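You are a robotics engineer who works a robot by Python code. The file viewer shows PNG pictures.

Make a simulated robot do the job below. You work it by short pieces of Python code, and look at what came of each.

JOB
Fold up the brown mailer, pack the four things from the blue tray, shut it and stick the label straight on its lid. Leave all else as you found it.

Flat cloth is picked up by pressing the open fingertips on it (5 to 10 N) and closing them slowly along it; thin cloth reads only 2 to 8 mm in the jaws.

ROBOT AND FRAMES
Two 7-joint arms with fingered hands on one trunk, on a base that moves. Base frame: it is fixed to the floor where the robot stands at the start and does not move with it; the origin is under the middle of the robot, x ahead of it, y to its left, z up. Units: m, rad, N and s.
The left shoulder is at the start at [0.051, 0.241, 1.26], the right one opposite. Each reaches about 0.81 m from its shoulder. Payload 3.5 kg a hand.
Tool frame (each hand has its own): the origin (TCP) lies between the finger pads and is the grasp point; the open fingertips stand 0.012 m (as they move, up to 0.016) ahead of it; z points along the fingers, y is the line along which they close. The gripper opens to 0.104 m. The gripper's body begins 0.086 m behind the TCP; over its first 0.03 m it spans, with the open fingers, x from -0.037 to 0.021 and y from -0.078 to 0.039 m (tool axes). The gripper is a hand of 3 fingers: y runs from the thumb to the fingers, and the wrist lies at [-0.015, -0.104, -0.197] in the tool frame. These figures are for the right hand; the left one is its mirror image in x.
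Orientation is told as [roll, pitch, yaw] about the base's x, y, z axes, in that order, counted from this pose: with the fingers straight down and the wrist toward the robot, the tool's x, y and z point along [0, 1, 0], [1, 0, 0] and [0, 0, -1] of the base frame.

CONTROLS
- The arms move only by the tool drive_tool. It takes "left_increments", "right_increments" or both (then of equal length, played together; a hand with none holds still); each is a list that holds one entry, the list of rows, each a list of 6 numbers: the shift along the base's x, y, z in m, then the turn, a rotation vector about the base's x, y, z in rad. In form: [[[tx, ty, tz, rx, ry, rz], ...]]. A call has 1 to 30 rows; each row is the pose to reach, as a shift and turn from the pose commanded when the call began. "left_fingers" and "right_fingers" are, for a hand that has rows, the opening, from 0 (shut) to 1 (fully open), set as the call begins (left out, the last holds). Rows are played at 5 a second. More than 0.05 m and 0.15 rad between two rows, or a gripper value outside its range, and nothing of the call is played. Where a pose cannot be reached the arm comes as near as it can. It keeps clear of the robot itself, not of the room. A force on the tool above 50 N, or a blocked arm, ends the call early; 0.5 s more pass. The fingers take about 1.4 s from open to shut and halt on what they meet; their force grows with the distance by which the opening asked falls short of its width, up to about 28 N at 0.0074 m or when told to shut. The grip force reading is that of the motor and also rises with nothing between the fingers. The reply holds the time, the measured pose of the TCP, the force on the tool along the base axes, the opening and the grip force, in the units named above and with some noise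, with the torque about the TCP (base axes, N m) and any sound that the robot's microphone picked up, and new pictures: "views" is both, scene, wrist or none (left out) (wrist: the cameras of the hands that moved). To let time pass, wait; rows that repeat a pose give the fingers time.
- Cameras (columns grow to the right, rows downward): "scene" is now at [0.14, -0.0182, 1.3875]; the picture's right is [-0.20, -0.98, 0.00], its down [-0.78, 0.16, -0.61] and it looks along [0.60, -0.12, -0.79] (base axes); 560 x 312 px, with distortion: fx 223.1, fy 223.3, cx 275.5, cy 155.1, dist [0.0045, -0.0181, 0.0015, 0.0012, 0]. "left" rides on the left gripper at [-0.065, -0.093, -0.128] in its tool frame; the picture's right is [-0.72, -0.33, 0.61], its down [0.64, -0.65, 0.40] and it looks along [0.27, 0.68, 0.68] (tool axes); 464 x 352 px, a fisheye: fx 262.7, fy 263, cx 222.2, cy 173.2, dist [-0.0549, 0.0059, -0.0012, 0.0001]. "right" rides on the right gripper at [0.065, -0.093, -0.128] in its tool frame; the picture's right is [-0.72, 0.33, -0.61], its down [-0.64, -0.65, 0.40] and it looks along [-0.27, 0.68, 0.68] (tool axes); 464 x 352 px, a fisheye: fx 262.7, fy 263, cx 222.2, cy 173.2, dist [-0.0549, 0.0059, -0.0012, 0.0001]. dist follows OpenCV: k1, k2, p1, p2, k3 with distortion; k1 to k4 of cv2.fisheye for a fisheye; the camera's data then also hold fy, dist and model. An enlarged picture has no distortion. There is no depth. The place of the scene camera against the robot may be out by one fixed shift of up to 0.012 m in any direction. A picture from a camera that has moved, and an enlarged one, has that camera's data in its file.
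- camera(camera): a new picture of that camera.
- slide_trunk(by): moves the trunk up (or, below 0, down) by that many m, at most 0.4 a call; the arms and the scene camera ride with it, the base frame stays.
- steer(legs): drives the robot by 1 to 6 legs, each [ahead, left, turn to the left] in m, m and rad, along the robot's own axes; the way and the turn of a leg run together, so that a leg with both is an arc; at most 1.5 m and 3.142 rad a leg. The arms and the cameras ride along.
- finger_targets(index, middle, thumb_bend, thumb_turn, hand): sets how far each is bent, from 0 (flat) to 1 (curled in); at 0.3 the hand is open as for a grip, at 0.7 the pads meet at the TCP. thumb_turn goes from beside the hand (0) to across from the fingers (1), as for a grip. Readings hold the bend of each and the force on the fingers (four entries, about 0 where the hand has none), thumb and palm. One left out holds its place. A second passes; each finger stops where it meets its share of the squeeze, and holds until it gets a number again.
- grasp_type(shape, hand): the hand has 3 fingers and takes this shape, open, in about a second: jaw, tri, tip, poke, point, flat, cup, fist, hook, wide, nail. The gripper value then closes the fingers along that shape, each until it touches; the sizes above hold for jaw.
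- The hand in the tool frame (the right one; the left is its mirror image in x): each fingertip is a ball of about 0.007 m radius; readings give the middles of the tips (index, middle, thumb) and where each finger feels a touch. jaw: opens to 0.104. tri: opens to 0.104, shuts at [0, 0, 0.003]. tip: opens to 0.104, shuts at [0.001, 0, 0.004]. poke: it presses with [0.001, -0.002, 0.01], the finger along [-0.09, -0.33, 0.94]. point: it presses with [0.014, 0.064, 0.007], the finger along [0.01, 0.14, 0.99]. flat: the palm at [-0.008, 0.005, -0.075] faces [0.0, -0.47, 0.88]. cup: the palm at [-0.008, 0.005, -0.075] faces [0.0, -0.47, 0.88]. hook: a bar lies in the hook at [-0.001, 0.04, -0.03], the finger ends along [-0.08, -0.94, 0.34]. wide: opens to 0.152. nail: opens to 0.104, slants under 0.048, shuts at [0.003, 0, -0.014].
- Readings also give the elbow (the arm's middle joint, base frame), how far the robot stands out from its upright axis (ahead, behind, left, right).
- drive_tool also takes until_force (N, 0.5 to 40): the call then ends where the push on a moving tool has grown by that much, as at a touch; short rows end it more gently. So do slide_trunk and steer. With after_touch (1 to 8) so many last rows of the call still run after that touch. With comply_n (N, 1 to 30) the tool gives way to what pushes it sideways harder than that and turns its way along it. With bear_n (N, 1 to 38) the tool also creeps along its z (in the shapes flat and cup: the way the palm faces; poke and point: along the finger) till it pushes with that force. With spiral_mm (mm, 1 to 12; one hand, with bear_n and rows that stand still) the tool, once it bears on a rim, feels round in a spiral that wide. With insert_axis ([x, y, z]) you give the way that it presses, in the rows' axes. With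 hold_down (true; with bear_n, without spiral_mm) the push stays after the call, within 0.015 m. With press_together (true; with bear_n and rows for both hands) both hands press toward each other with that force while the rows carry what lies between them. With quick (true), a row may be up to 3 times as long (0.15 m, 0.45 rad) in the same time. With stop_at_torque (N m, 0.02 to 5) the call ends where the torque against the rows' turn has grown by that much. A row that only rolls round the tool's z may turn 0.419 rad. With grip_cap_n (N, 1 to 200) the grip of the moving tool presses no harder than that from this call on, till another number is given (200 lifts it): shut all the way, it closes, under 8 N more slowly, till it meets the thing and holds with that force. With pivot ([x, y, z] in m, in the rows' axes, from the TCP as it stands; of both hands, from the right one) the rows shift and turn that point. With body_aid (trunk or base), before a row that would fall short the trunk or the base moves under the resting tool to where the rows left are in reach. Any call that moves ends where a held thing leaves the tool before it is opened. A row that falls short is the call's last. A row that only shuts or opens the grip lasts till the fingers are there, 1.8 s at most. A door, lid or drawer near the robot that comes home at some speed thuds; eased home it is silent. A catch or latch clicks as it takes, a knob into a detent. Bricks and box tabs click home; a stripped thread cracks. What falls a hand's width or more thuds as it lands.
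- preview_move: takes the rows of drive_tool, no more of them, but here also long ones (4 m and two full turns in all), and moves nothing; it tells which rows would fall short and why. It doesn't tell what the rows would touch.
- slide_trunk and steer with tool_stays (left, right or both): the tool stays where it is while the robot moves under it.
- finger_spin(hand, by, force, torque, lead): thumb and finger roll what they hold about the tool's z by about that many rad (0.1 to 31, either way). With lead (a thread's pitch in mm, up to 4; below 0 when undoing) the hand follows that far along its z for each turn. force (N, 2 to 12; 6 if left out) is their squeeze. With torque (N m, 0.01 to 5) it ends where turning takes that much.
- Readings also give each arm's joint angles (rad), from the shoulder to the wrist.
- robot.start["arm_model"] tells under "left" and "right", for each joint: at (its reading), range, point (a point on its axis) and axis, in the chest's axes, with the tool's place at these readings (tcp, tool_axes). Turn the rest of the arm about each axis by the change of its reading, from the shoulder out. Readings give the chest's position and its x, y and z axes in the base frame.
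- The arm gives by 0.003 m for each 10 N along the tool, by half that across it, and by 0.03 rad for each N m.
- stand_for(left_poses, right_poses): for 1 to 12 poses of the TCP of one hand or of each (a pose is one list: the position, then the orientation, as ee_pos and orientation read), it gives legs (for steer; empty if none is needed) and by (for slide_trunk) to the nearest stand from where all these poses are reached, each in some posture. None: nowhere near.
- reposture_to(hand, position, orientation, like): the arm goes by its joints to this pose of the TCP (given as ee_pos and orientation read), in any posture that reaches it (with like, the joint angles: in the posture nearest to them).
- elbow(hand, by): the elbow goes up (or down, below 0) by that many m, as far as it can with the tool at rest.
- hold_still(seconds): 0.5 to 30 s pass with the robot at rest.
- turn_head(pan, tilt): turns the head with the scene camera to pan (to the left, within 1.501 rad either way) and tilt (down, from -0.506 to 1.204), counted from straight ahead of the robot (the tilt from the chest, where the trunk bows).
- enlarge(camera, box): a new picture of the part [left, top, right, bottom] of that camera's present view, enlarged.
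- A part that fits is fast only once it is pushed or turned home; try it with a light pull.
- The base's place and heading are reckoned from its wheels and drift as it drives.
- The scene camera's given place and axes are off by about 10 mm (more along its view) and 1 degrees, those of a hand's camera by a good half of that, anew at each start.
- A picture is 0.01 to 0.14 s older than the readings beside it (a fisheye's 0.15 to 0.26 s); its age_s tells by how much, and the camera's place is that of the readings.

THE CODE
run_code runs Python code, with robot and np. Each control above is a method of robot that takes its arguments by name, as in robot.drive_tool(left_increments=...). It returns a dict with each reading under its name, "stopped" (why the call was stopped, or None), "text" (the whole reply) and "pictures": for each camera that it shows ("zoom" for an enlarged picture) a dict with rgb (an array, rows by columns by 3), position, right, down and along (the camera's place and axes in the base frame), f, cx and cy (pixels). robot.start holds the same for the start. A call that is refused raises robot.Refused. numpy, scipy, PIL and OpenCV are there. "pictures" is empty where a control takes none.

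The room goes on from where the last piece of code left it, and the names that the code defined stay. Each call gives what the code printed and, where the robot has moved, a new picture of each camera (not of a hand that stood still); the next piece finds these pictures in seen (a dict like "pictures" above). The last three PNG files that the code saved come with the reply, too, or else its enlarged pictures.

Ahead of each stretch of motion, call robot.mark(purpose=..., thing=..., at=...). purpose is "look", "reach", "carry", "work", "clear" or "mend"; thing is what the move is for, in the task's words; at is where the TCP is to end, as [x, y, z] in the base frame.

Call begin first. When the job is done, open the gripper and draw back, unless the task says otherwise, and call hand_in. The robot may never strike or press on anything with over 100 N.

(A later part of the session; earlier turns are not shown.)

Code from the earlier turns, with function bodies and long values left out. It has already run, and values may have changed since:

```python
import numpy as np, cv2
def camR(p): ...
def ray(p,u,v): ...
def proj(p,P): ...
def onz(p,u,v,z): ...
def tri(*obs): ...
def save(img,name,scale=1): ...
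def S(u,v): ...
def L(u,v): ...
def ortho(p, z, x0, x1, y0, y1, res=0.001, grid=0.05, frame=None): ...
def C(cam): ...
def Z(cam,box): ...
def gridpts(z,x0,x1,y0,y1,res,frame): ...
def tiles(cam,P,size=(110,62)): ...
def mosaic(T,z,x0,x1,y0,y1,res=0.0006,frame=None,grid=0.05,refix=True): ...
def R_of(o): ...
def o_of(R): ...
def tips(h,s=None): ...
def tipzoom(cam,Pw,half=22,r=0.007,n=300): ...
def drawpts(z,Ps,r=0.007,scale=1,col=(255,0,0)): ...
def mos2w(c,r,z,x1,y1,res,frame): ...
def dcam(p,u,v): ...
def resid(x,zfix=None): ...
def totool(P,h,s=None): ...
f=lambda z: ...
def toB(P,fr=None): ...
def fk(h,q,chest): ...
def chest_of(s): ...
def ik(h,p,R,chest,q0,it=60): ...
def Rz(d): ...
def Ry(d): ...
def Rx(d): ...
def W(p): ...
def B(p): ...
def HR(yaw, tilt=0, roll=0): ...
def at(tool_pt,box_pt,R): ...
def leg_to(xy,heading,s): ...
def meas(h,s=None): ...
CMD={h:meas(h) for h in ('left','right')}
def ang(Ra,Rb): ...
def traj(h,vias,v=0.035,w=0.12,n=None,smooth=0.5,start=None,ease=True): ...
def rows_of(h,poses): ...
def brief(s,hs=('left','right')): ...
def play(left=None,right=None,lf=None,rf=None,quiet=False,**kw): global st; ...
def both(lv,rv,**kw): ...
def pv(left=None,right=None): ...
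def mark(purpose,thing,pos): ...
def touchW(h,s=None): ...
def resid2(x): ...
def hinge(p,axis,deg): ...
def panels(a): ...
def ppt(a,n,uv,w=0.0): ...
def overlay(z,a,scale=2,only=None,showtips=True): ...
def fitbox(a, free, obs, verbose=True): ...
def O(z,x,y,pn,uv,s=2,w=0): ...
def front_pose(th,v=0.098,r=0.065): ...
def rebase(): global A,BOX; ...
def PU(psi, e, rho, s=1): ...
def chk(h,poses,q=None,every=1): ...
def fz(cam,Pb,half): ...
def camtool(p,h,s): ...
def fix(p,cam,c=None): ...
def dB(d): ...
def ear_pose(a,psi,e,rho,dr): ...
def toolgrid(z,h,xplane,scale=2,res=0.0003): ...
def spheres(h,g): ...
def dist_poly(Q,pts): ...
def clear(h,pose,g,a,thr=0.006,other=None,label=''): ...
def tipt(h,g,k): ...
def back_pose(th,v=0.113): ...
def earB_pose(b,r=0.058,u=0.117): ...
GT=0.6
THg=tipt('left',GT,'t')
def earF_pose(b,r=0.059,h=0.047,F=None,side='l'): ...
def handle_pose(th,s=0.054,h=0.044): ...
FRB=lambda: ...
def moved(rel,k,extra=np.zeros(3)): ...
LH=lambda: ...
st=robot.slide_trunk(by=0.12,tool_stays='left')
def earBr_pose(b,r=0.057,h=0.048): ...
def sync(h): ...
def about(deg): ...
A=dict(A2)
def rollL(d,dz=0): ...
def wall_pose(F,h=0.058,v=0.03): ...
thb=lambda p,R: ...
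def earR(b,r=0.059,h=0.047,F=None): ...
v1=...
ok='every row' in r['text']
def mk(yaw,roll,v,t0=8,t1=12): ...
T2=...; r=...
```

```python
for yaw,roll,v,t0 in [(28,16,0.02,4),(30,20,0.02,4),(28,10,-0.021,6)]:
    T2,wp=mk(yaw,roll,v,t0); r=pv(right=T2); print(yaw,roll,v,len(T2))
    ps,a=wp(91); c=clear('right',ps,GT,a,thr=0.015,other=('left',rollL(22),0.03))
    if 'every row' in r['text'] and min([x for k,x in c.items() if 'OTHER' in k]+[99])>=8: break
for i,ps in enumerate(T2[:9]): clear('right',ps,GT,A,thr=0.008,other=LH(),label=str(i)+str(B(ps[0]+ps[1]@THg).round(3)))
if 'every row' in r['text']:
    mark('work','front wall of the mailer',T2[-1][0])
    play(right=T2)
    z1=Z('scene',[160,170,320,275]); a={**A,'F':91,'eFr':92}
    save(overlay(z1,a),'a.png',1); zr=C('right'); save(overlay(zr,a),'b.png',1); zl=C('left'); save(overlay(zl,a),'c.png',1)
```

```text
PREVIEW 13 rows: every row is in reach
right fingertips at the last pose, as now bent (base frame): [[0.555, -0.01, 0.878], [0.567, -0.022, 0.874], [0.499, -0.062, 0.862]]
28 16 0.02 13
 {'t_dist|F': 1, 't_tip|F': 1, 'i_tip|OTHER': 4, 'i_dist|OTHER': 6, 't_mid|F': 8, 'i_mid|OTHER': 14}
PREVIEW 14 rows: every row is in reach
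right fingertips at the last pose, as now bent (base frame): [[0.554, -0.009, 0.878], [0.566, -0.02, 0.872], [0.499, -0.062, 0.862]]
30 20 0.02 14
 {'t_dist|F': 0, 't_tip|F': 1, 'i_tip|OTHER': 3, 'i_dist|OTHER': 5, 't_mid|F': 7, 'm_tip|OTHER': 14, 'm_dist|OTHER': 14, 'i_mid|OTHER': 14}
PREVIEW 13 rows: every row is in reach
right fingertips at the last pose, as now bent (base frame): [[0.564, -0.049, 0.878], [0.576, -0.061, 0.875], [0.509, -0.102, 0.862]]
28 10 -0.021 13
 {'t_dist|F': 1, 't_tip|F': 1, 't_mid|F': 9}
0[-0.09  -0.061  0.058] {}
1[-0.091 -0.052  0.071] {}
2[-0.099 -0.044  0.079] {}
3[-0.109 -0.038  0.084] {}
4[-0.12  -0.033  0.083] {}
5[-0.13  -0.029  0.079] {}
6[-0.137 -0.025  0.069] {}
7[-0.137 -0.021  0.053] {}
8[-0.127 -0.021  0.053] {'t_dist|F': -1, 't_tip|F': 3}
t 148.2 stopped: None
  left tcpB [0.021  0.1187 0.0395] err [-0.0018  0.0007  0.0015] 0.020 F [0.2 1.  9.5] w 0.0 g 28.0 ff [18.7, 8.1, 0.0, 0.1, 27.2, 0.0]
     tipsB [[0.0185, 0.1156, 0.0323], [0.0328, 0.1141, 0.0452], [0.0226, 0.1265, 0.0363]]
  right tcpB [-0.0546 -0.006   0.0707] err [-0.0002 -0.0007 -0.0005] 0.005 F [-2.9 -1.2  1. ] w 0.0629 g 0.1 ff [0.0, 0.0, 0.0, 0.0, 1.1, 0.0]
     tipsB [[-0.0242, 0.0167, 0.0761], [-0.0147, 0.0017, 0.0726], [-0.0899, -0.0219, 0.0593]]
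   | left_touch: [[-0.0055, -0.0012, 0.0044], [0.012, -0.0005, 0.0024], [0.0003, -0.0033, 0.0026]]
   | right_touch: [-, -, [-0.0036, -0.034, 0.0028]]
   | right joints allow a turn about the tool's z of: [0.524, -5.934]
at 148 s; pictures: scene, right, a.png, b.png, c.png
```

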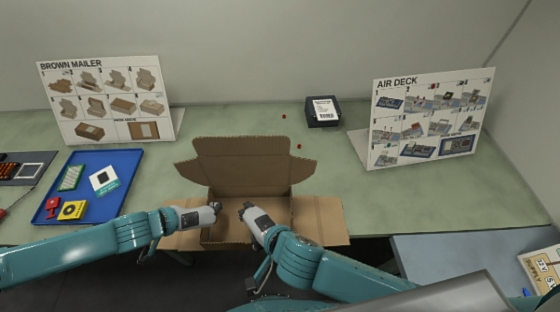

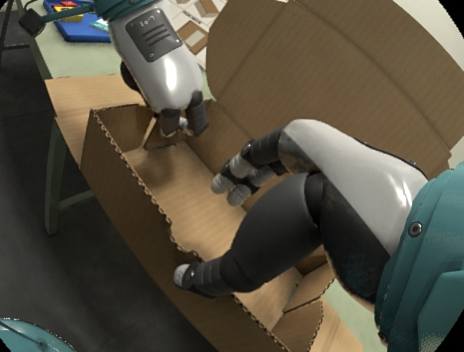

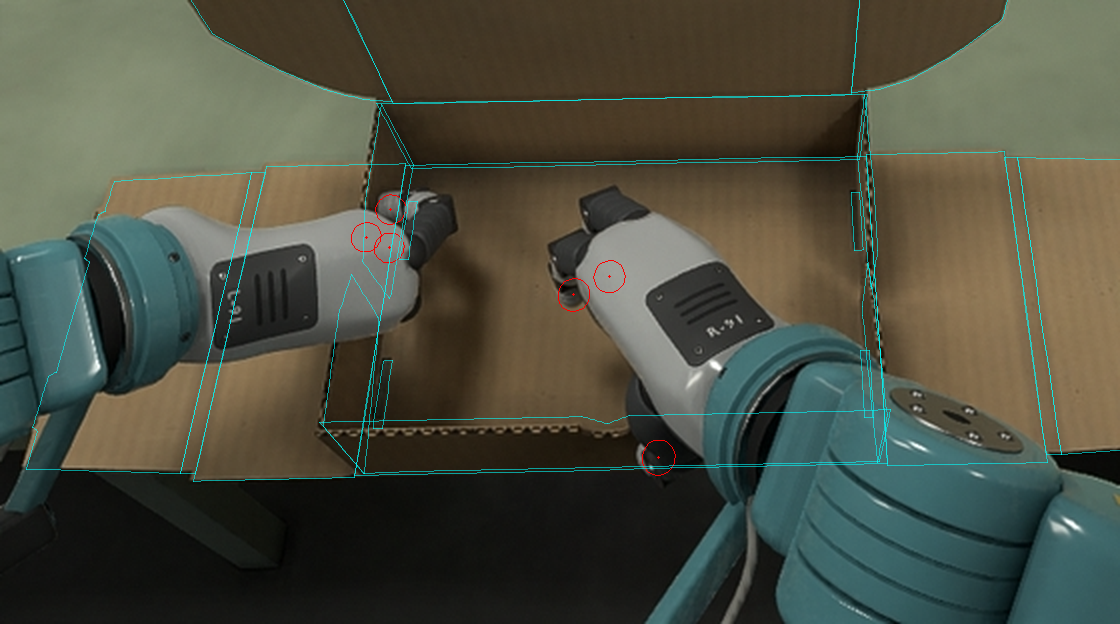

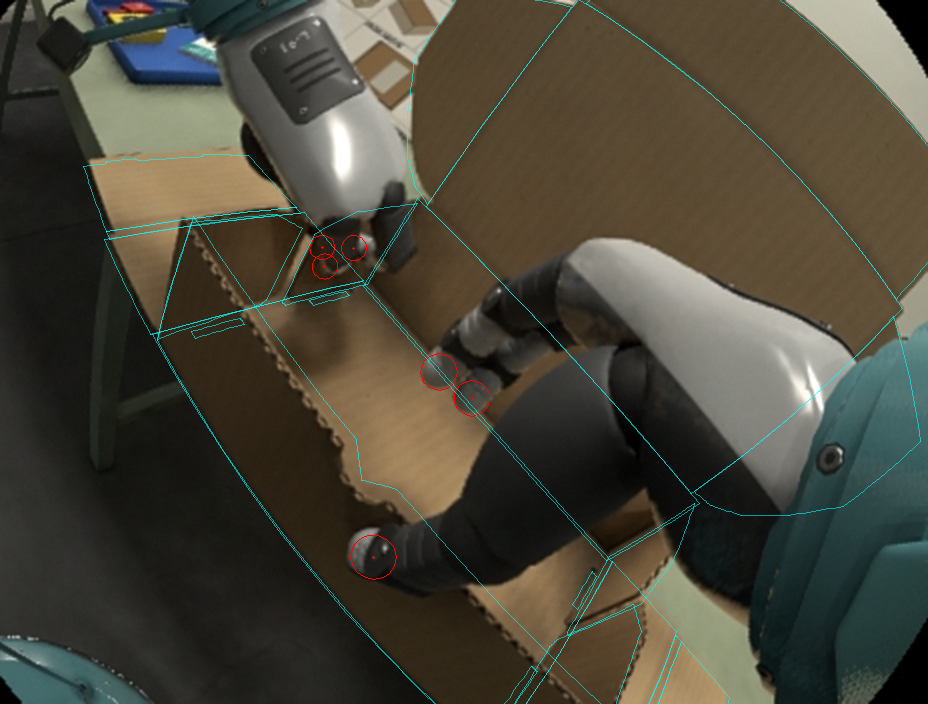

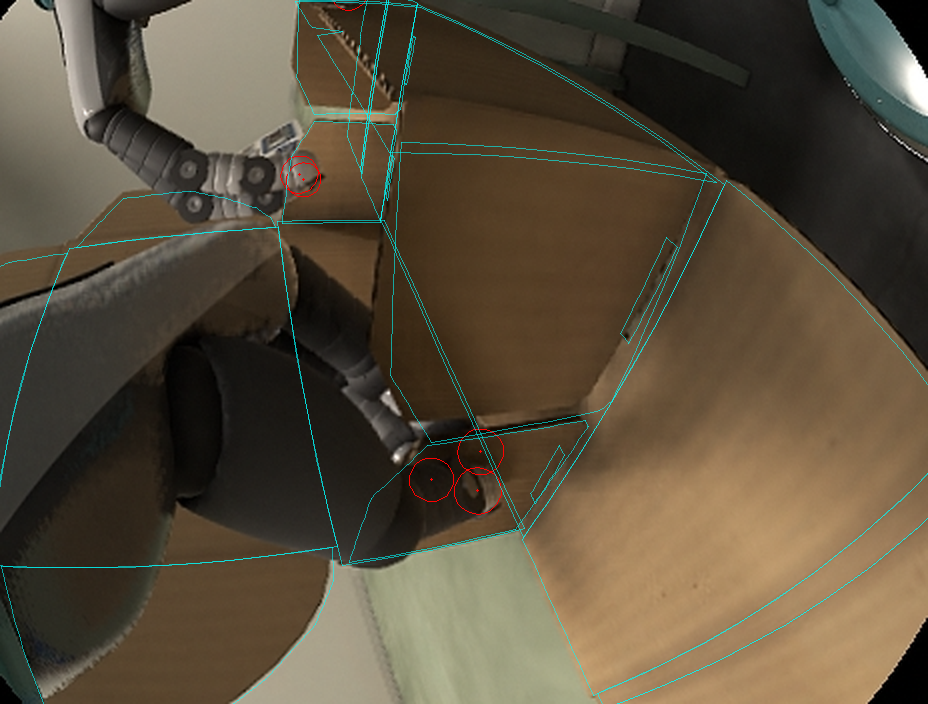

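```python
a={**A,'F':91,'eFl':88,'eFr':90}
for d in (0,4,8,12):
    for dz in (-0.006,-0.012,-0.018,-0.024):
        ps=rollL(d,dz); nm,Pt,rd=spheres('left',0.03); Q=B(ps[0]+Pt@ps[1].T)
        out={}
        for pn in ('eFl','F','base'):
            T,pts=panels(a)[pn]; dd=dist_poly((Q-T[:3,3])@T[:3,:3],pts)-rd
            m=np.isin(nm,['palm','i_prox','m_prox','t_prox','flange']) if pn!='base' else np.ones(len(nm),bool)
            i=np.argmin(np.where(m,dd,9)); out[pn]=(nm[i],round(dd[i]*1000),Q[i].round(3).tolist() if pn=='eFl' else '')
        print(d,dz,out)
z2=fz('right',(-0.03,0.12,0.08),45); save(z2['rgb'],'a.png',2)
zl=C('left'); save(zl['rgb'],'b.png',2)
```

```text
0 -0.006 {'eFl': (np.str_('t_prox'), 14, [-0.019, 0.148, 0.078]), 'F': (np.str_('palm'), 29, ''), 'base': (np.str_('i_tip'), 18, '')}
0 -0.012 {'eFl': (np.str_('t_prox'), 11, [-0.019, 0.148, 0.072]), 'F': (np.str_('palm'), 24, ''), 'base': (np.str_('i_tip'), 12, '')}
0 -0.018 {'eFl': (np.str_('palm'), 8, [-0.043, 0.109, 0.089]), 'F': (np.str_('palm'), 20, ''), 'base': (np.str_('i_tip'), 6, '')}
0 -0.024 {'eFl': (np.str_('palm'), 3, [-0.043, 0.109, 0.083]), 'F': (np.str_('palm'), 17, ''), 'base': (np.str_('i_tip'), 0, '')}
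4 -0.006 {'eFl': (np.str_('t_prox'), 12, [-0.023, 0.148, 0.075]), 'F': (np.str_('palm'), 21, ''), 'base': (np.str_('i_tip'), 18, '')}
4 -0.012 {'eFl': (np.str_('palm'), 9, [-0.047, 0.109, 0.09]), 'F': (np.str_('palm'), 17, ''), 'base': (np.str_('i_tip'), 12, '')}
4 -0.018 {'eFl': (np.str_('palm'), 4, [-0.047, 0.109, 0.084]), 'F': (np.str_('palm'), 13, ''), 'base': (np.str_('i_tip'), 6, '')}
4 -0.024 {'eFl': (np.str_('palm'), -1, [-0.053, 0.121, 0.085]), 'F': (np.str_('palm'), 10, ''), 'base': (np.str_('i_tip'), 0, '')}
8 -0.006 {'eFl': (np.str_('palm'), 10, [-0.052, 0.109, 0.091]), 'F': (np.str_('palm'), 14, ''), 'base': (np.str_('i_tip'), 18, '')}
8 -0.012 {'eFl': (np.str_('palm'), 4, [-0.052, 0.109, 0.085]), 'F': (np.str_('palm'), 9, ''), 'base': (np.str_('i_tip'), 12, '')}
8 -0.018 {'eFl': (np.str_('palm'), -1, [-0.058, 0.121, 0.085]), 'F': (np.str_('palm'), 6, ''), 'base': (np.str_('i_tip'), 6, '')}
8 -0.024 {'eFl': (np.str_('palm'), -7, [-0.058, 0.121, 0.079]), 'F': (np.str_('palm'), 3, ''), 'base': (np.str_('i_tip'), 0, '')}
12 -0.006 {'eFl': (np.str_('palm'), 5, [-0.062, 0.121, 0.091]), 'F': (np.str_('palm'), 6, ''), 'base': (np.str_('i_tip'), 17, '')}
12 -0.012 {'eFl': (np.str_('palm'), -1, [-0.062, 0.121, 0.085]), 'F': (np.str_('palm'), 2, ''), 'base': (np.str_('i_tip'), 11, '')}
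12 -0.018 {'eFl': (np.str_('palm'), -7, [-0.062, 0.121, 0.079]), 'F': (np.str_('palm'), -1, ''), 'base': (np.str_('i_tip'), 5, '')}
12 -0.024 {'eFl': (np.str_('palm'), -13, [-0.062, 0.121, 0.073]), 'F': (np.str_('palm'), -2, ''), 'base': (np.str_('i_tip'), -1, '')}
at 148 s; pictures: a.png, b.png
```

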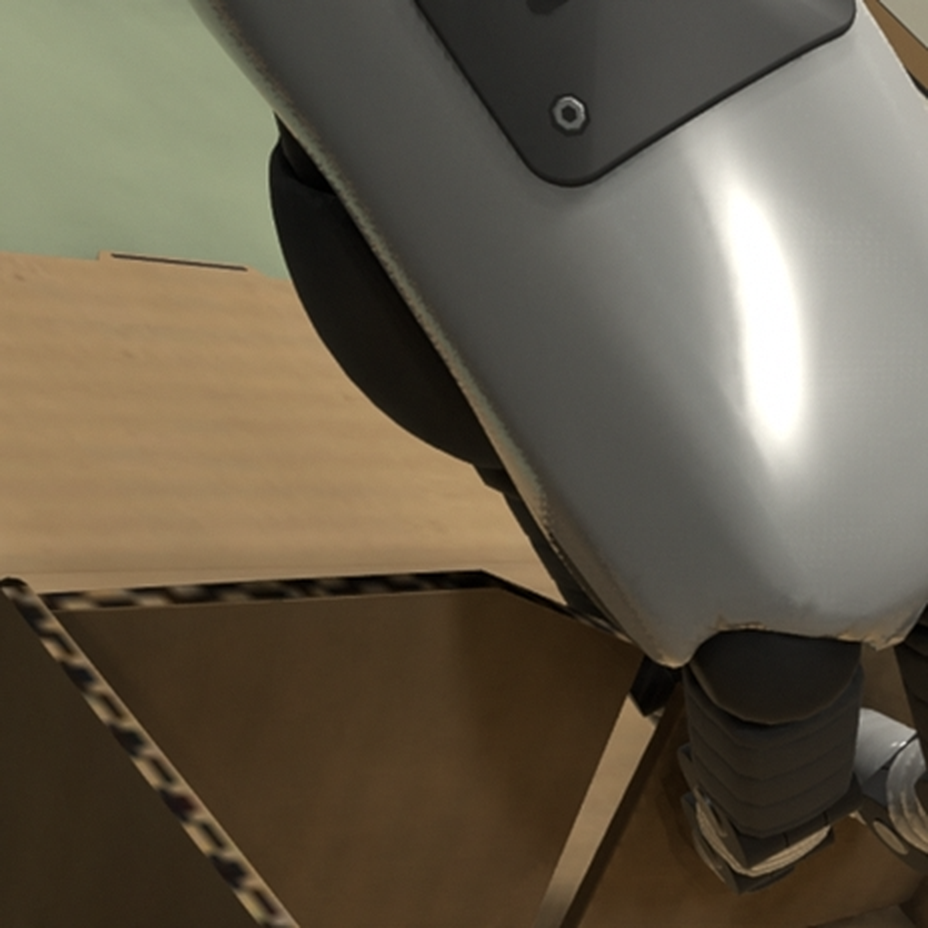

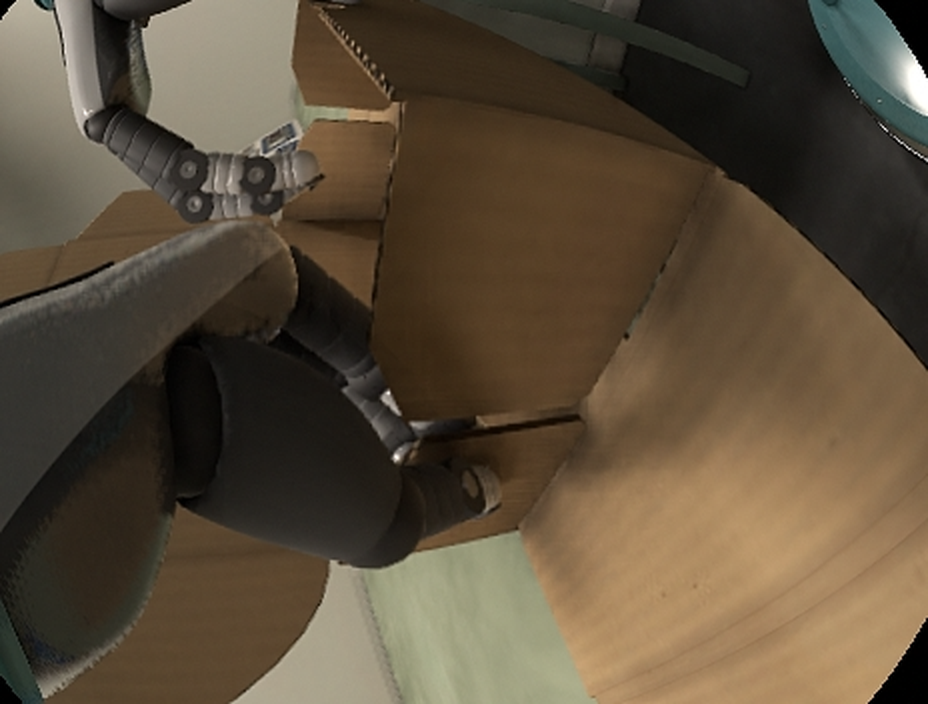

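```python
TL=[rollL(6*k/6,-0.017*k/6) for k in range(1,7)]
r=pv(left=TL)
mark('work','hold both walls of the mailer upright by their ears',TL[-1][0])
play(left=TL+[TL[-1]],grip_cap_n=11)
print(st['left_contact_torque'] if 'left_contact_torque' in st else [k for k in st if 'torque' in k])
z2=fz('right',(-0.03,0.12,0.08),45); save(z2['rgb'],'a.png',1)
zl=C('left'); save(overlay(zl,{**A,'F':88}),'b.png',1)
```

```text
PREVIEW 6 rows: every row is in reach
left fingertips at the last pose, as now bent (base frame): [[0.58, 0.057, 0.814], [0.593, 0.059, 0.827], [0.581, 0.069, 0.818]]
t 150.0 stopped: None
  left tcpB [0.0211 0.1178 0.024 ] err [-0.0014 -0.0002  0.0032] 0.021 F [-1.7 -0.4 13.2] w 0.0 g 10.7 ff [9.1, 2.8, 0.0, 0.0, 12.3, 0.1]
     tipsB [[0.0213, 0.1138, 0.0177], [0.0312, 0.1135, 0.0291], [0.0257, 0.1267, 0.0261]]
  right tcpB [-0.0548 -0.006   0.0707] err [-0.0004 -0.0008 -0.0005] 0.005 F [-1.3 -0.2  0.2] w 0.0626 g 0.1 ff [0.0, 0.1, 0.0, 0.1, 1.2, 0.0]
     tipsB [[-0.0244, 0.0166, 0.0761], [-0.0149, 0.0017, 0.0726], [-0.0896, -0.0221, 0.0598]]
   | left_touch: [[-0.0048, -0.0014, 0.0034], [0.0117, 0.0004, 0.0034], [0.0055, -0.003, 0.002]]
   | right_touch: [-, -, [-0.0031, -0.0326, 0.0035]]
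   | left joints allow a turn about the tool's z of: [2.443, -1.396]
['left_wrist_torque', 'right_wrist_torque']
at 150 s; pictures: scene, left, a.png, b.png
```

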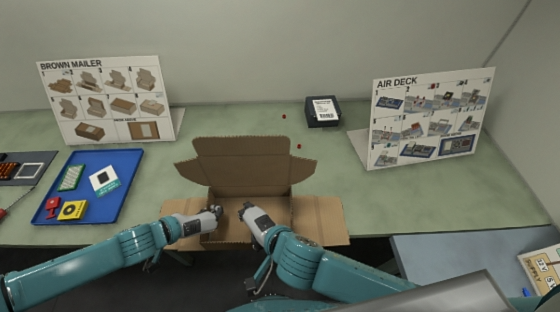

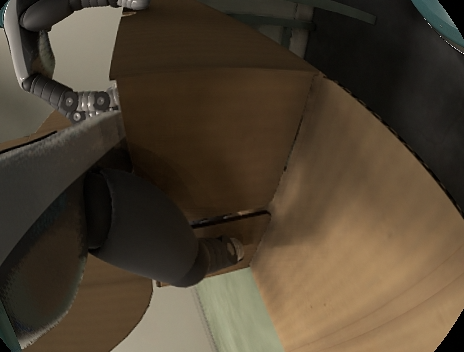

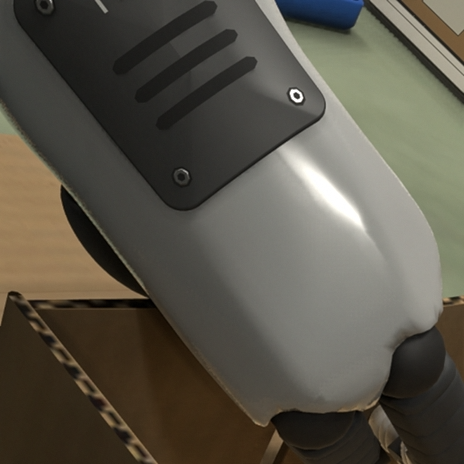

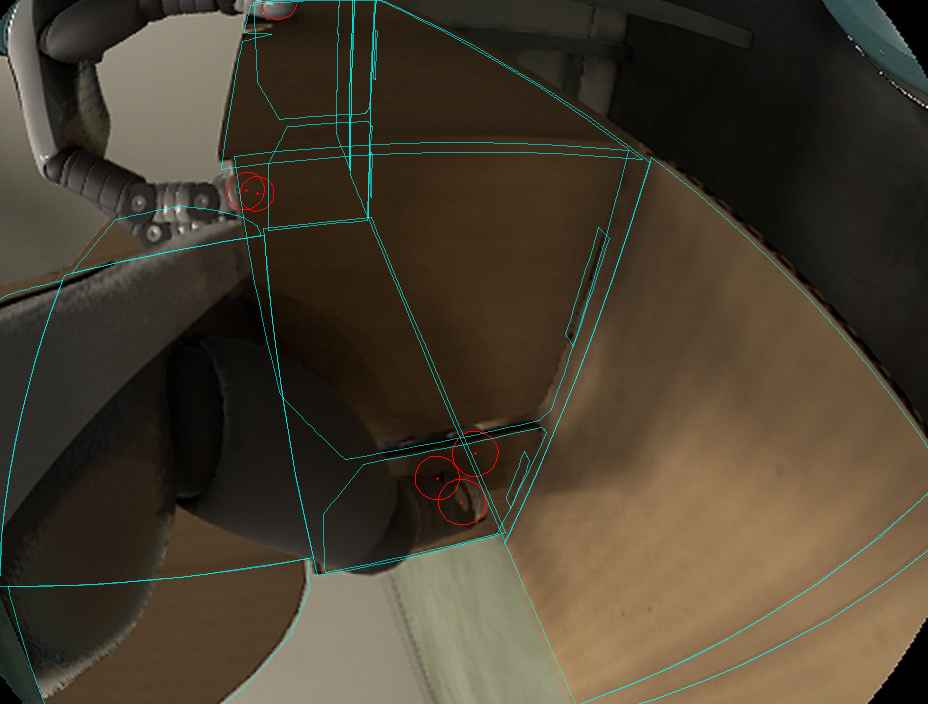

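```python
print([k for k in st.keys()])
for k in range(3):
    TL=[rollL(1,-0.0015),rollL(2,-0.003)]
    play(left=TL,quiet=True)
    ff=[st[k_] for k_ in st if k_.startswith('left') and 'finger' in k_ and 'force' in k_][0]
    print(B(meas('left')[0]).round(4),st['left_contact_force'],st['left_wrist_torque'],ff,st['right_contact_force'])
    if ff[-1]>3 or st['left_contact_force'][2]>19 or st['stopped']: break
brief(st,['left','right'])
z2=fz('right',(-0.03,0.12,0.08),45); save(z2['rgb'],'a.png',1)
zl=C('left'); save(overlay(zl,{**A,'F':88}),'b.png',1)
```

```text
['stopped', 'text', 't', 'left_ee_pos', 'left_orientation', 'left_contact_force', 'left_wrist_torque', 'left_gripper_width', 'left_grip_force', 'left_shape', 'left_bend', 'left_finger forces', 'left_fingertips', 'left_touch', 'left_joint angles', 'left_elbow', 'right_ee_pos', 'right_orientation', 'right_contact_force', 'right_wrist_torque', 'right_gripper_width', 'right_grip_force', 'right_shape', 'right_bend', 'right_finger forces', 'right_fingertips', 'right_touch', 'right_joint angles', 'right_elbow', "left joints allow a turn about the tool's z of", 'trunk travel left (down, up)', 'robot x, y, heading', 'stands out', 'chest position', 'chest axes', 'head pan, tilt', 'pictures']
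[0.0219 0.1175 0.0208] [-1.3, 0.8, 14.9] [-0.03, -0.04, 0.03] [8.4, 3.4, 0.0, 0.0, 12.2, 0.4] [-0.8, 0.3, 0.4]
[0.0208 0.1172 0.0207] [-0.8, 1.1, 22.5] [-0.21, 0.71, 0.07] [8.4, 2.7, 0.0, 0.0, 12.5, 7.9] [-0.3, -0.5, -0.9]
t 151.5 stopped: None
  left tcpB [0.0208 0.1172 0.0207] err [-0.0016 -0.0008  0.0061] 0.015 F [-0.5  1.3 22.5] w 0.0 g 11.0 ff [8.4, 2.7, 0.0, 0.0, 12.5, 7.9]
     tipsB [[0.0191, 0.1143, 0.014], [0.0306, 0.1129, 0.0264], [0.0253, 0.126, 0.0231]]
  right tcpB [-0.0547 -0.0062  0.0707] err [-0.0003 -0.0009 -0.0005] 0.006 F [-0.4 -0.4 -0.9] w 0.0625 g 0.1 ff [0.1, 0.0, 0.1, 0.0, 0.6, 0.0]
     tipsB [[-0.0244, 0.0165, 0.0762], [-0.0149, 0.0016, 0.0726], [-0.0895, -0.0222, 0.0597]]
   | left_touch: [[-0.0057, -0.0014, 0.0036], [0.0117, -0.0005, 0.0029], [0.0044, -0.0036, 0.0025]]
   | right_touch: [-, -, [-0.0031, -0.0334, 0.0043]]
   | left joints allow a turn about the tool's z of: [2.443, -1.571]
at 151 s; pictures: scene, left, a.png, b.png
```

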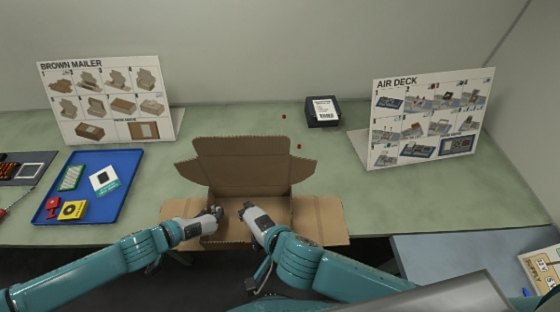

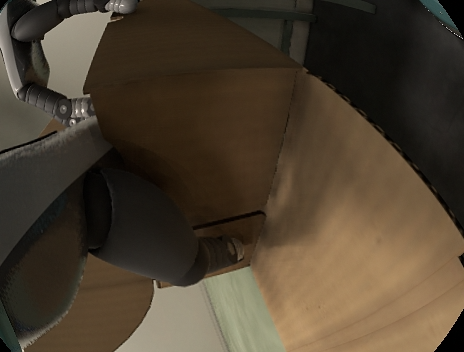

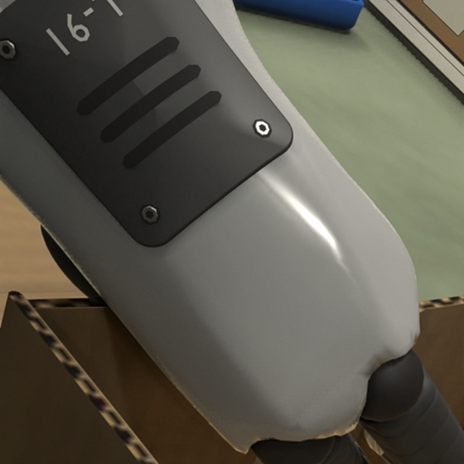

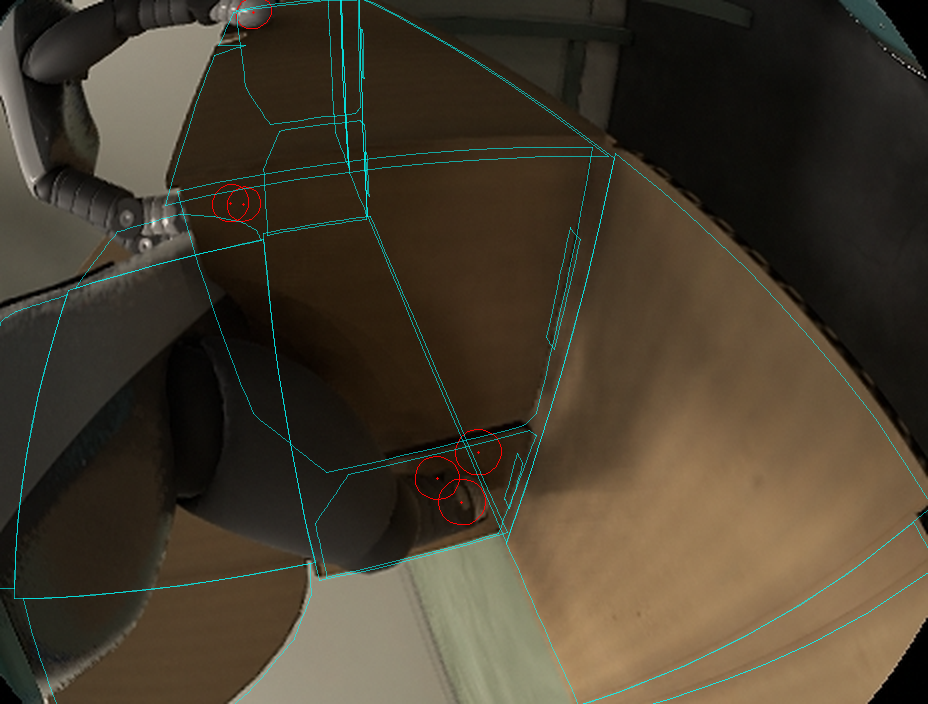

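```python
A.update(F=89,eFr=92,eFl=87)
print(ppt(A,'L',(0.19,-0.11)),ppt(A,'B',(0.155,-0.12)))
za=fz('right',(0.078,-0.0,0.075),110); zb=Z('scene',[265,150,325,215]); zc=Z('scene',[195,150,255,215])
save(overlay(za,A),'a.png',1); save(overlay(zb,A),'b.png',1); save(overlay(zc,A),'c.png',1)
```

```text
[ 0.075  -0.11    0.1097] [ 0.075  -0.12    0.0746]
at 151 s; pictures: a.png, b.png, c.png
```

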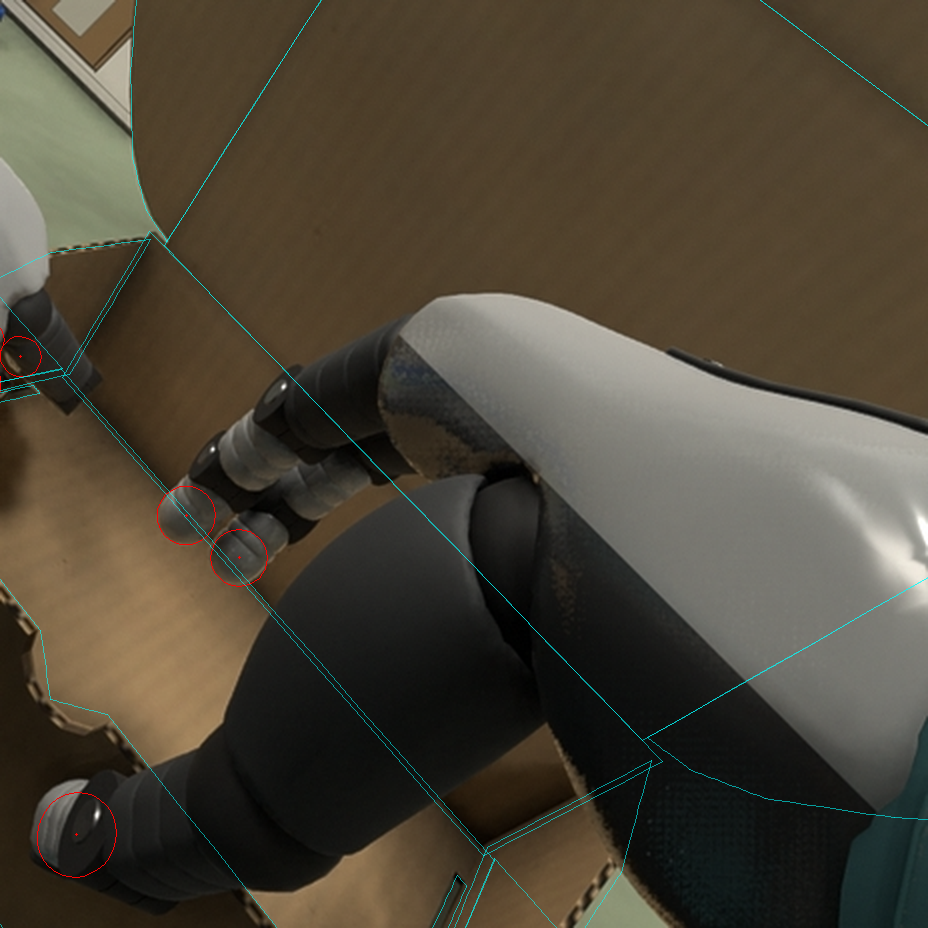

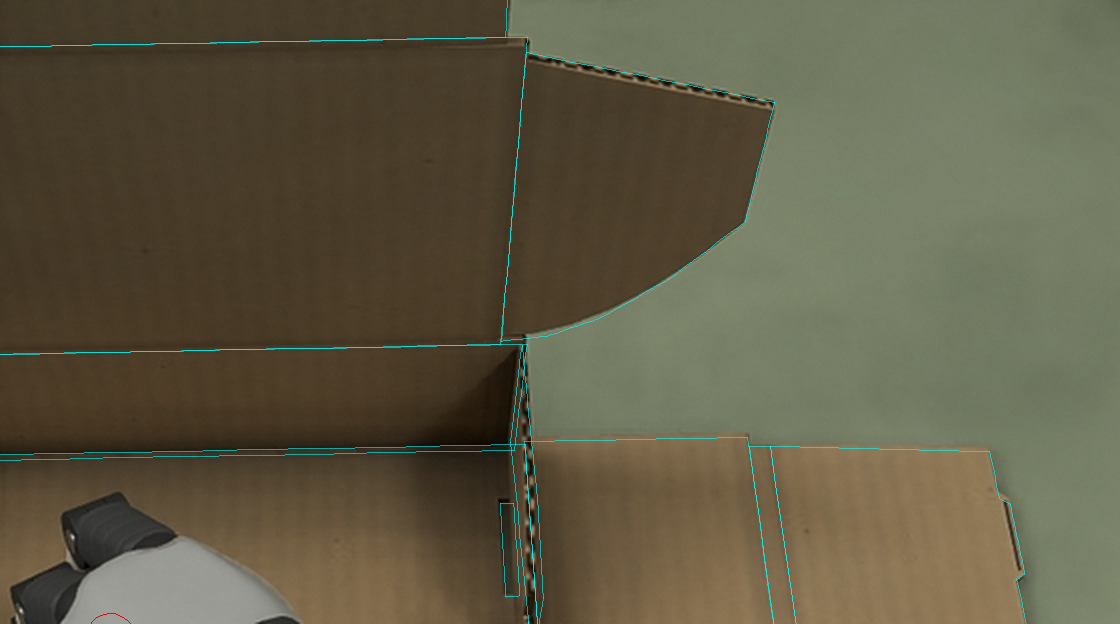

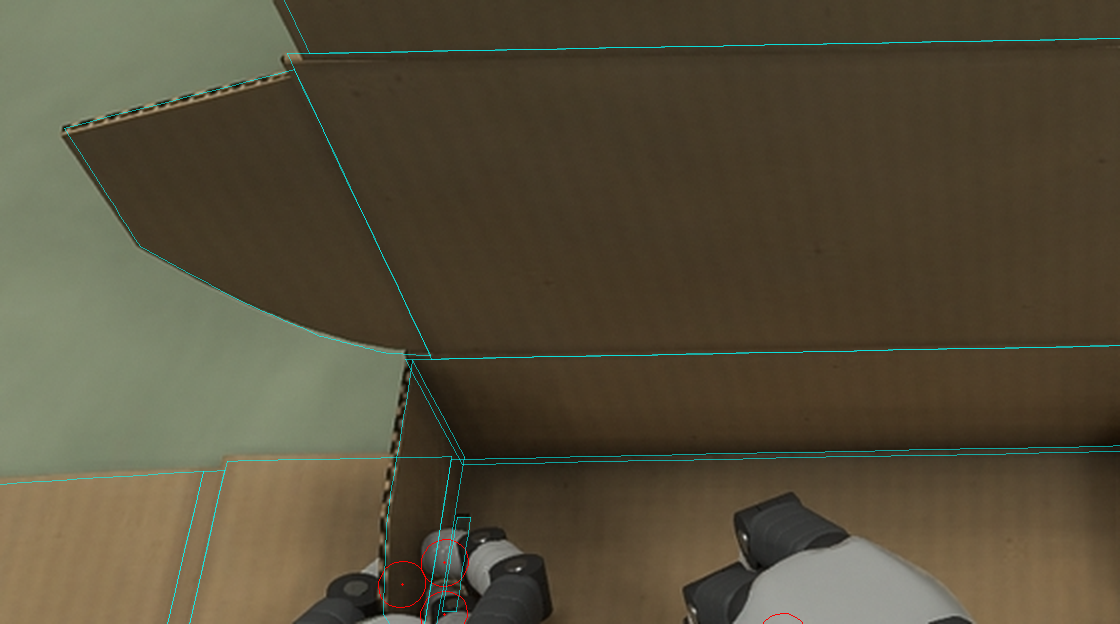

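```python
FT=np.array([-0.011,0.106,-0.019])   # straight middle fingertip (estimate)
def ftp(p,R): return (at(FT,p,R),R)
def liftR(Oa,r=0.134,FTx=None):
    yaw=np.interp(Oa,[0,20,45,70,90],[18,28,50,75,85]); u=np.interp(Oa,[0,15,45,90],[-0.061,-0.058,-0.035,0.0])
    R=HR(yaw,np.interp(Oa,[0,90],[15,15]),0); a={**A,'Or':Oa}
    return ftp(ppt(a,'Ir',(u,-0.124-r),-0.0102),R),a
Rp=HR(18,15,0)
pre=ftp((-0.100,-0.268,-0.020),Rp)
p0,R0_=CMD['right']
v1=[(p0+np.r_[W((-0.012,-0.015,0.035))-W((0,0,0))],R0_),(W((-0.085,-0.13,0.115)),HR(22,12,4)),(W((-0.15,-0.25,0.06)),HR(19,14,0)),pre]
T3=traj('right',v1,v=0.04,smooth=0.8)
print(len(T3),B(pre[0]))
for i,ps in enumerate(T3): clear('right',ps,min(1,0.6+0.14*(i+1)),A,thr=0.008,other=LH(),label=str(i)+str(B(ps[0]).round(3)))
q=chk('right',T3,every=4)
T4=traj('right',[ftp((-0.061,-0.258,-0.019),Rp)]+[liftR(o)[0] for o in (0,10,20,30,45,60,75,90)],start=pre,v=0.03,w=0.13)
print(len(T4)); chk('right',T4,q=q,every=3)
r=pv(right=T3+T4[:30-len(T3)])
```

```text
12 [-0.1961 -0.2877 -0.0658]
0[-0.06  -0.016  0.085] {}
1[-0.069 -0.043  0.104] {}
2[-0.076 -0.079  0.11 ] {}
3[-0.085 -0.117  0.111] {}
4[-0.098 -0.152  0.103] {}
5[-0.115 -0.185  0.09 ] {}
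6[-0.132 -0.217  0.074] {}
7[-0.149 -0.243  0.053] {}
8[-0.163 -0.26   0.023] {'t_tip|table': 2, 't_dist|table': 7}
9[-0.176 -0.271 -0.012] {'t_tip|table': -33, 't_dist|table': -28, 't_mid|table': -7, 'm_tip|table': -5, 'i_tip|table': -3, 'm_dist|table': -1, 'i_dist|table': 0}
10[-0.19  -0.282 -0.048] {'t_tip|table': -70, 't_dist|table': -65, 't_mid|table': -43, 'm_tip|table': -41, 'i_tip|table': -39, 'i_dist|table': -36, 'm_dist|table': -36, 'i_mid|table': -21, 'm_mid|table': -17, 't_prox|table': -12, 'i_prox|table': 2}
11[-0.196 -0.288 -0.066] {'t_tip|table': -88, 't_dist|table': -83, 't_mid|table': -61, 'm_tip|table': -58, 'i_tip|table': -57, 'i_dist|table': -54, 'm_dist|table': -54, 'i_mid|table': -39, 'm_mid|table': -35, 't_prox|table': -30, 'i_prox|table': -16, 'm_prox|table': -9}
0 0.0000 [ 0.01  0.39 -0.98  2.06 -0.34 -1.    0.93] elb [-0.27 -0.38  0.24] wr [-0.165 -0.122  0.251] cam [-0.185 -0.031  0.2  ]
4 0.0000 [-0.3   0.74 -0.86  2.37 -0.55 -1.03  1.1 ] elb [-0.32 -0.49  0.3 ] wr [-0.223 -0.228  0.272] cam [-0.23  -0.14   0.212]
8 0.0000 [-0.68  0.89 -0.73  2.09 -1.15 -0.76  1.71] elb [-0.37 -0.53  0.36] wr [-0.3   -0.322  0.189] cam [-0.299 -0.237  0.124]
11 0.0000 [-0.62  0.73 -0.78  1.65 -1.59 -0.69  2.18] elb [-0.38 -0.5   0.33] wr [-0.336 -0.349  0.098] cam [-0.333 -0.264  0.034]
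13
0 0.0000 [-0.6   0.73 -0.76  1.66 -1.54 -0.67  2.14] elb [-0.38 -0.5   0.33] wr [-0.323 -0.346  0.098] cam [-0.32  -0.26   0.034]
3 0.0000 [-0.61  0.95 -0.69  1.9  -1.37 -0.53  1.97] elb [-0.34 -0.54  0.36] wr [-0.272 -0.374  0.152] cam [-0.284 -0.289  0.088]
6 0.0001 [-0.53  1.22 -0.64  2.01 -1.52 -0.24  2.15] elb [-0.28 -0.58  0.42] wr [-0.196 -0.417  0.202] cam [-0.238 -0.342  0.138]
9 0.0001 [ 1.1   1.33 -2.2   1.96 -2.22 -0.25  3.  ] elb [-0.16 -0.56  0.47] wr [-0.1   -0.421  0.234] cam [-0.165 -0.367  0.17 ]
10 0.0052 [ 1.46  1.18 -2.57  1.94 -2.16 -0.31  3.  ] elb [-0.12 -0.54  0.48] wr [-0.071 -0.407  0.242] cam [-0.136 -0.365  0.178]
11 0.0136 [ 1.5   1.1  -2.57  1.93 -2.14 -0.28  3.  ] elb [-0.1  -0.52  0.49] wr [-0.049 -0.384  0.248] cam [-0.109 -0.353  0.184]
12 0.0176 [ 1.52  1.05 -2.57  1.92 -2.13 -0.27  3.  ] elb [-0.08 -0.51  0.49] wr [-0.039 -0.372  0.251] cam [-0.095 -0.346  0.186]
PREVIEW 25 rows: every row is in reach
right fingertips at the last pose, as now bent (base frame): [[0.616, -0.25, 0.894], [0.633, -0.247, 0.895], [0.634, -0.323, 0.875]]
at 151 s; pictures: scene
```

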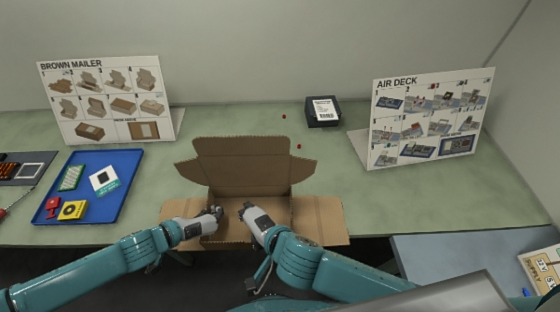

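```python
mark('reach','right side flap of the mailer',pre[0])
play(right=T3,rf=1.0)
if not st['stopped']:
    st=robot.finger_targets(index=0.0,middle=0.0,hand='right'); brief(st,['left','right']); print(st['right_fingertips'],st['right_bend'])
zr=C('right'); save(overlay(zr,A),'a.png',1)
z1=Z('scene',[180,150,400,290]); save(overlay(z1,A),'b.png',1)
```

```text
t 154.3 stopped: None
  left tcpB [0.0216 0.1167 0.0197] err [-0.0007 -0.0012  0.0051] 0.012 F [ 0.4  1.  20.4] w 0.0 g 11.0 ff [8.4, 2.8, 0.0, 0.0, 12.2, 7.0]
     tipsB [[0.0205, 0.1126, 0.0127], [0.0315, 0.1125, 0.0253], [0.0261, 0.1256, 0.0221]]
  right tcpB [-0.1966 -0.2883 -0.0674] err [-0.0005 -0.0007 -0.0016] 0.003 F [0.1 0.5 0. ] w 0.103 g 0.0 ff [0.1, 0.1, 0.0, 0.1, 0.0, 0.0]
     tipsB [[-0.1477, -0.2657, -0.0571], [-0.1387, -0.28, -0.0564], [-0.2509, -0.306, -0.085]]
   | left_touch: [[-0.0057, -0.0011, 0.0034], [0.0107, 0.0002, 0.003], [0.0047, -0.0046, 0.0018]]
   | right joints allow a turn about the tool's z of: [2.269, -2.269]
t 155.7 stopped: None
  left tcpB [0.0215 0.1168 0.0196] err [-0.0008 -0.0012  0.005 ] 0.012 F [ 1.1  0.6 20.3] w 0.0 g 11.0 ff [8.4, 2.8, 0.0, 0.0, 12.2, 6.8]
     tipsB [[0.0204, 0.1126, 0.0126], [0.0314, 0.1125, 0.0252], [0.026, 0.1256, 0.022]]
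  right tcpB [-0.1973 -0.2888 -0.0646] err [-0.001  -0.0008  0.0018] 0.002 F [-0.2  0.5  0.8] w 0.1381 g 0.1 ff [0.0, 0.0, 0.0, 0.0, 0.0, 0.0]
     tipsB [[-0.1219, -0.2528, -0.0229], [-0.1039, -0.2693, -0.0231], [-0.2526, -0.3057, -0.0808]]
   | left_mean force: [0.28, 1.28, 20.7]
   | left_touch: [[-0.0059, -0.0003, 0.0041], [0.0106, -0.0003, 0.0034], [0.0049, -0.0043, 0.0024]]
   | right_mean force: [0.09, -0.09, -0.17]
[[0.0107, 0.0908, -0.019], [-0.0106, 0.1023, -0.0157], [0.0011, -0.06, 0.0008]] [0.05, 0.03, 0.31, 0.99]
at 156 s; pictures: scene, right, a.png, b.png
```

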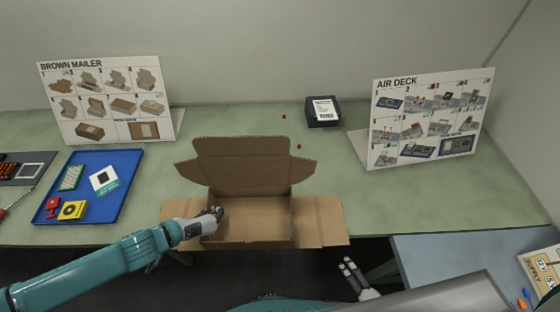

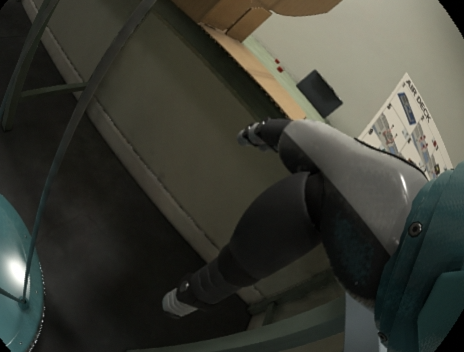

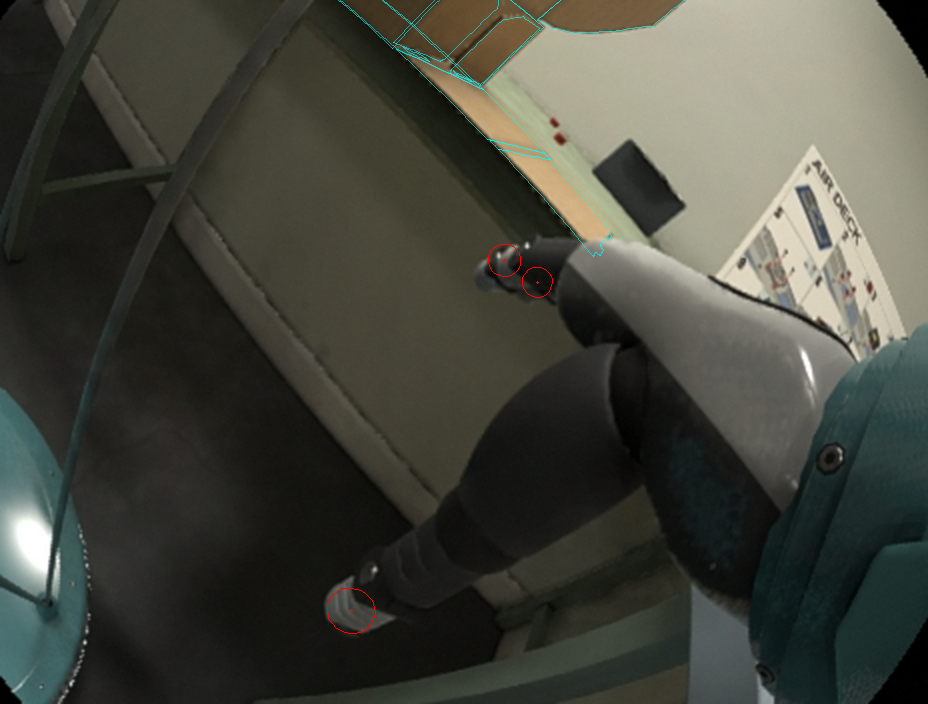

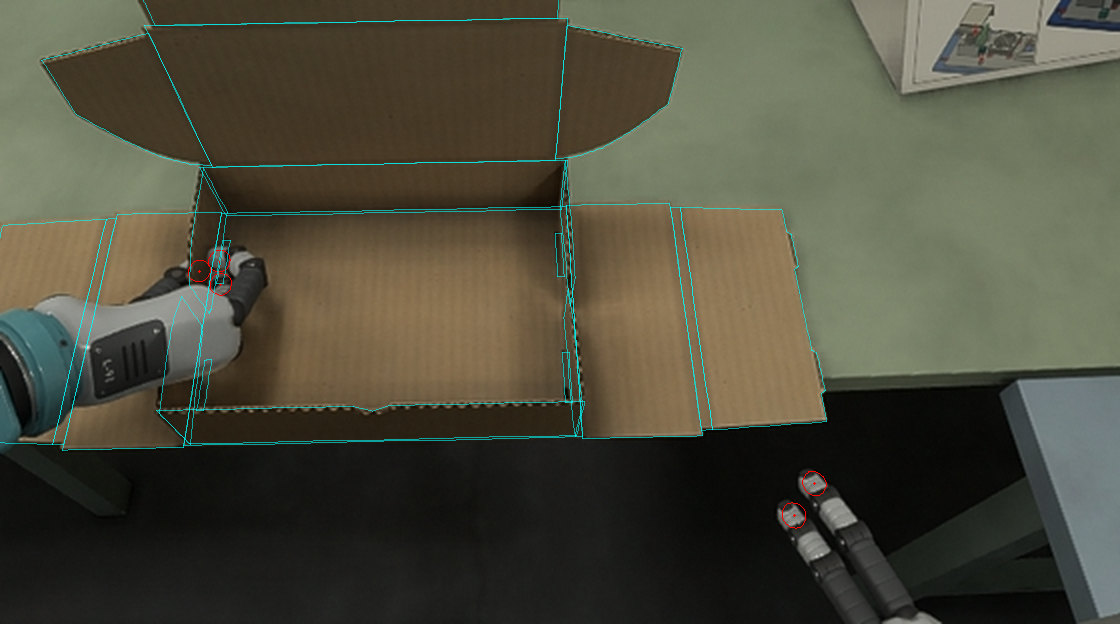

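```python
for px in [(830,377),(900,375),(1000,372)]: print(B(onz(z1,px[0]/2,px[1]/2,0.799)).round(4))
print('side table',B(onz(z1,1015/2,381/2,0.80)).round(3),B(onz(z1,1100/2,620/2,0.80)).round(3))
FT=np.array(st['right_fingertips'][1]); FI=np.array(st['right_fingertips'][0]); FH=np.array(st['right_fingertips'][2])
def liftR(Oa,r=0.134):
    yaw=np.interp(Oa,[0,20,45,70,90],[18,32,60,80,85]); u=np.interp(Oa,[0,20,45,90],[-0.060,-0.056,-0.035,0.008])
    R=HR(yaw,15,np.interp(Oa,[0,20,90],[-4,-14,-14])); a={**A,'Or':Oa}
    return ftp(ppt(a,'Ir',(u,-0.124-r),-0.0102),R),a
for o in (0,10,20,30,45,55,70,90):
    ps,a=liftR(o); T=panels(a)['Ir'][0]; loc=lambda P:((B(ps[0]+ps[1]@P)-T[:3,3])@T[:3,:3]).round(4)
    print(o,loc(FT),loc(FI),'thumb',B(ps[0]+ps[1]@FH).round(3))
T4=traj('right',[ftp((-0.060,-0.258,-0.021),HR(18,15,-3))]+[liftR(o)[0] for o in (0,10,20,30,45,55)],v=[0.022,0.012]+[0.022]*5,w=0.12,smooth=0.35)
r=pv(right=T4); print(len(T4)); 
for ps in T4[:6]: print(B(ps[0]+ps[1]@FT).round(4))
if 'every row' in r['text']:
    mark('work','right side flap of the mailer',T4[-1][0])
    play(right=T4)
    a={**A,'Or':52}
    zr=C('right'); save(overlay(zr,a),'a.png',1)
    z1=Z('scene',[190,150,380,270]); save(overlay(z1,a),'b.png',1)
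```

```text
[-0.0449 -0.2873 -0.003 ]
[-0.0446 -0.3329 -0.003 ]
[-0.0441 -0.3982 -0.003 ]
side table [-0.05  -0.405 -0.002] [-0.183 -0.409 -0.002]
0 [-0.06   -0.258  -0.0102] [-0.0779 -0.2415 -0.0115] thumb [-0.207 -0.298 -0.069]
10 [-0.058  -0.258  -0.0102] [-0.0777 -0.2436 -0.0108] thumb [-0.197 -0.32  -0.046]
20 [-0.056  -0.258  -0.0102] [-0.0771 -0.2458 -0.011 ] thumb [-0.184 -0.336 -0.023]
30 [-0.0476 -0.258  -0.0102] [-0.0705 -0.2495 -0.011 ] thumb [-0.157 -0.351 -0.001]
45 [-0.035  -0.258  -0.0102] [-0.0589 -0.2545 -0.0137] thumb [-0.109 -0.358  0.028]
55 [-0.0254 -0.258  -0.0102] [-0.0491 -0.2559 -0.0158] thumb [-0.08  -0.351  0.044]
70 [-0.0111 -0.258  -0.0102] [-0.0336 -0.2561 -0.0196] thumb [-0.035 -0.329  0.063]
90 [ 0.008  -0.258  -0.0102] [-0.0137 -0.2531 -0.0203] thumb [-0.003 -0.285  0.074]
PREVIEW 12 rows: every row is in reach
right fingertips at the last pose, as now bent (base frame): [[0.595, -0.276, 0.901], [0.618, -0.268, 0.906], [0.6, -0.419, 0.847]]
12
[-0.0925 -0.2661 -0.0239]
[-0.0718 -0.2609 -0.0219]
[-0.0603 -0.2583 -0.0154]
[-0.0589 -0.2578 -0.0002]
[-0.0574 -0.2563  0.0179]
[-0.0554 -0.2526  0.0352]
t 159.5 stopped: None
  left tcpB [0.0221 0.1201 0.0184] err [-0.0003  0.0022  0.0038] 0.014 F [-1.3  5.6 17.9] w 0.0 g 11.5 ff [12.0, 0.5, 0.0, 0.0, 13.6, 1.8]
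     tipsB [[0.021, 0.116, 0.0114], [0.0305, 0.1172, 0.025], [0.0268, 0.1317, 0.0189]]
  right tcpB [-0.0609 -0.297   0.0606] err [ 0.0002 -0.001   0.0002] 0.005 F [ 0. -1. -1.] w 0.143 g 1.1 ff [0.1, 1.7, 0.0, 0.1, 0.0, 0.0]
     tipsB [[-0.0493, -0.2081, 0.1042], [-0.0245, -0.2032, 0.1131], [-0.0794, -0.3515, 0.0433]]
   | left_touch: [[-0.0062, 0.0, 0.0054], [0.0092, -0.0023, 0.0031], [0.0037, -0.006, 0.0017]]
   | right_touch: [-, [-0.0071, 0.1179, -0.0252], -]
   | right joints allow a turn about the tool's z of: [3.142, 0.0]
at 160 s; pictures: scene, right, a.png, b.png
```

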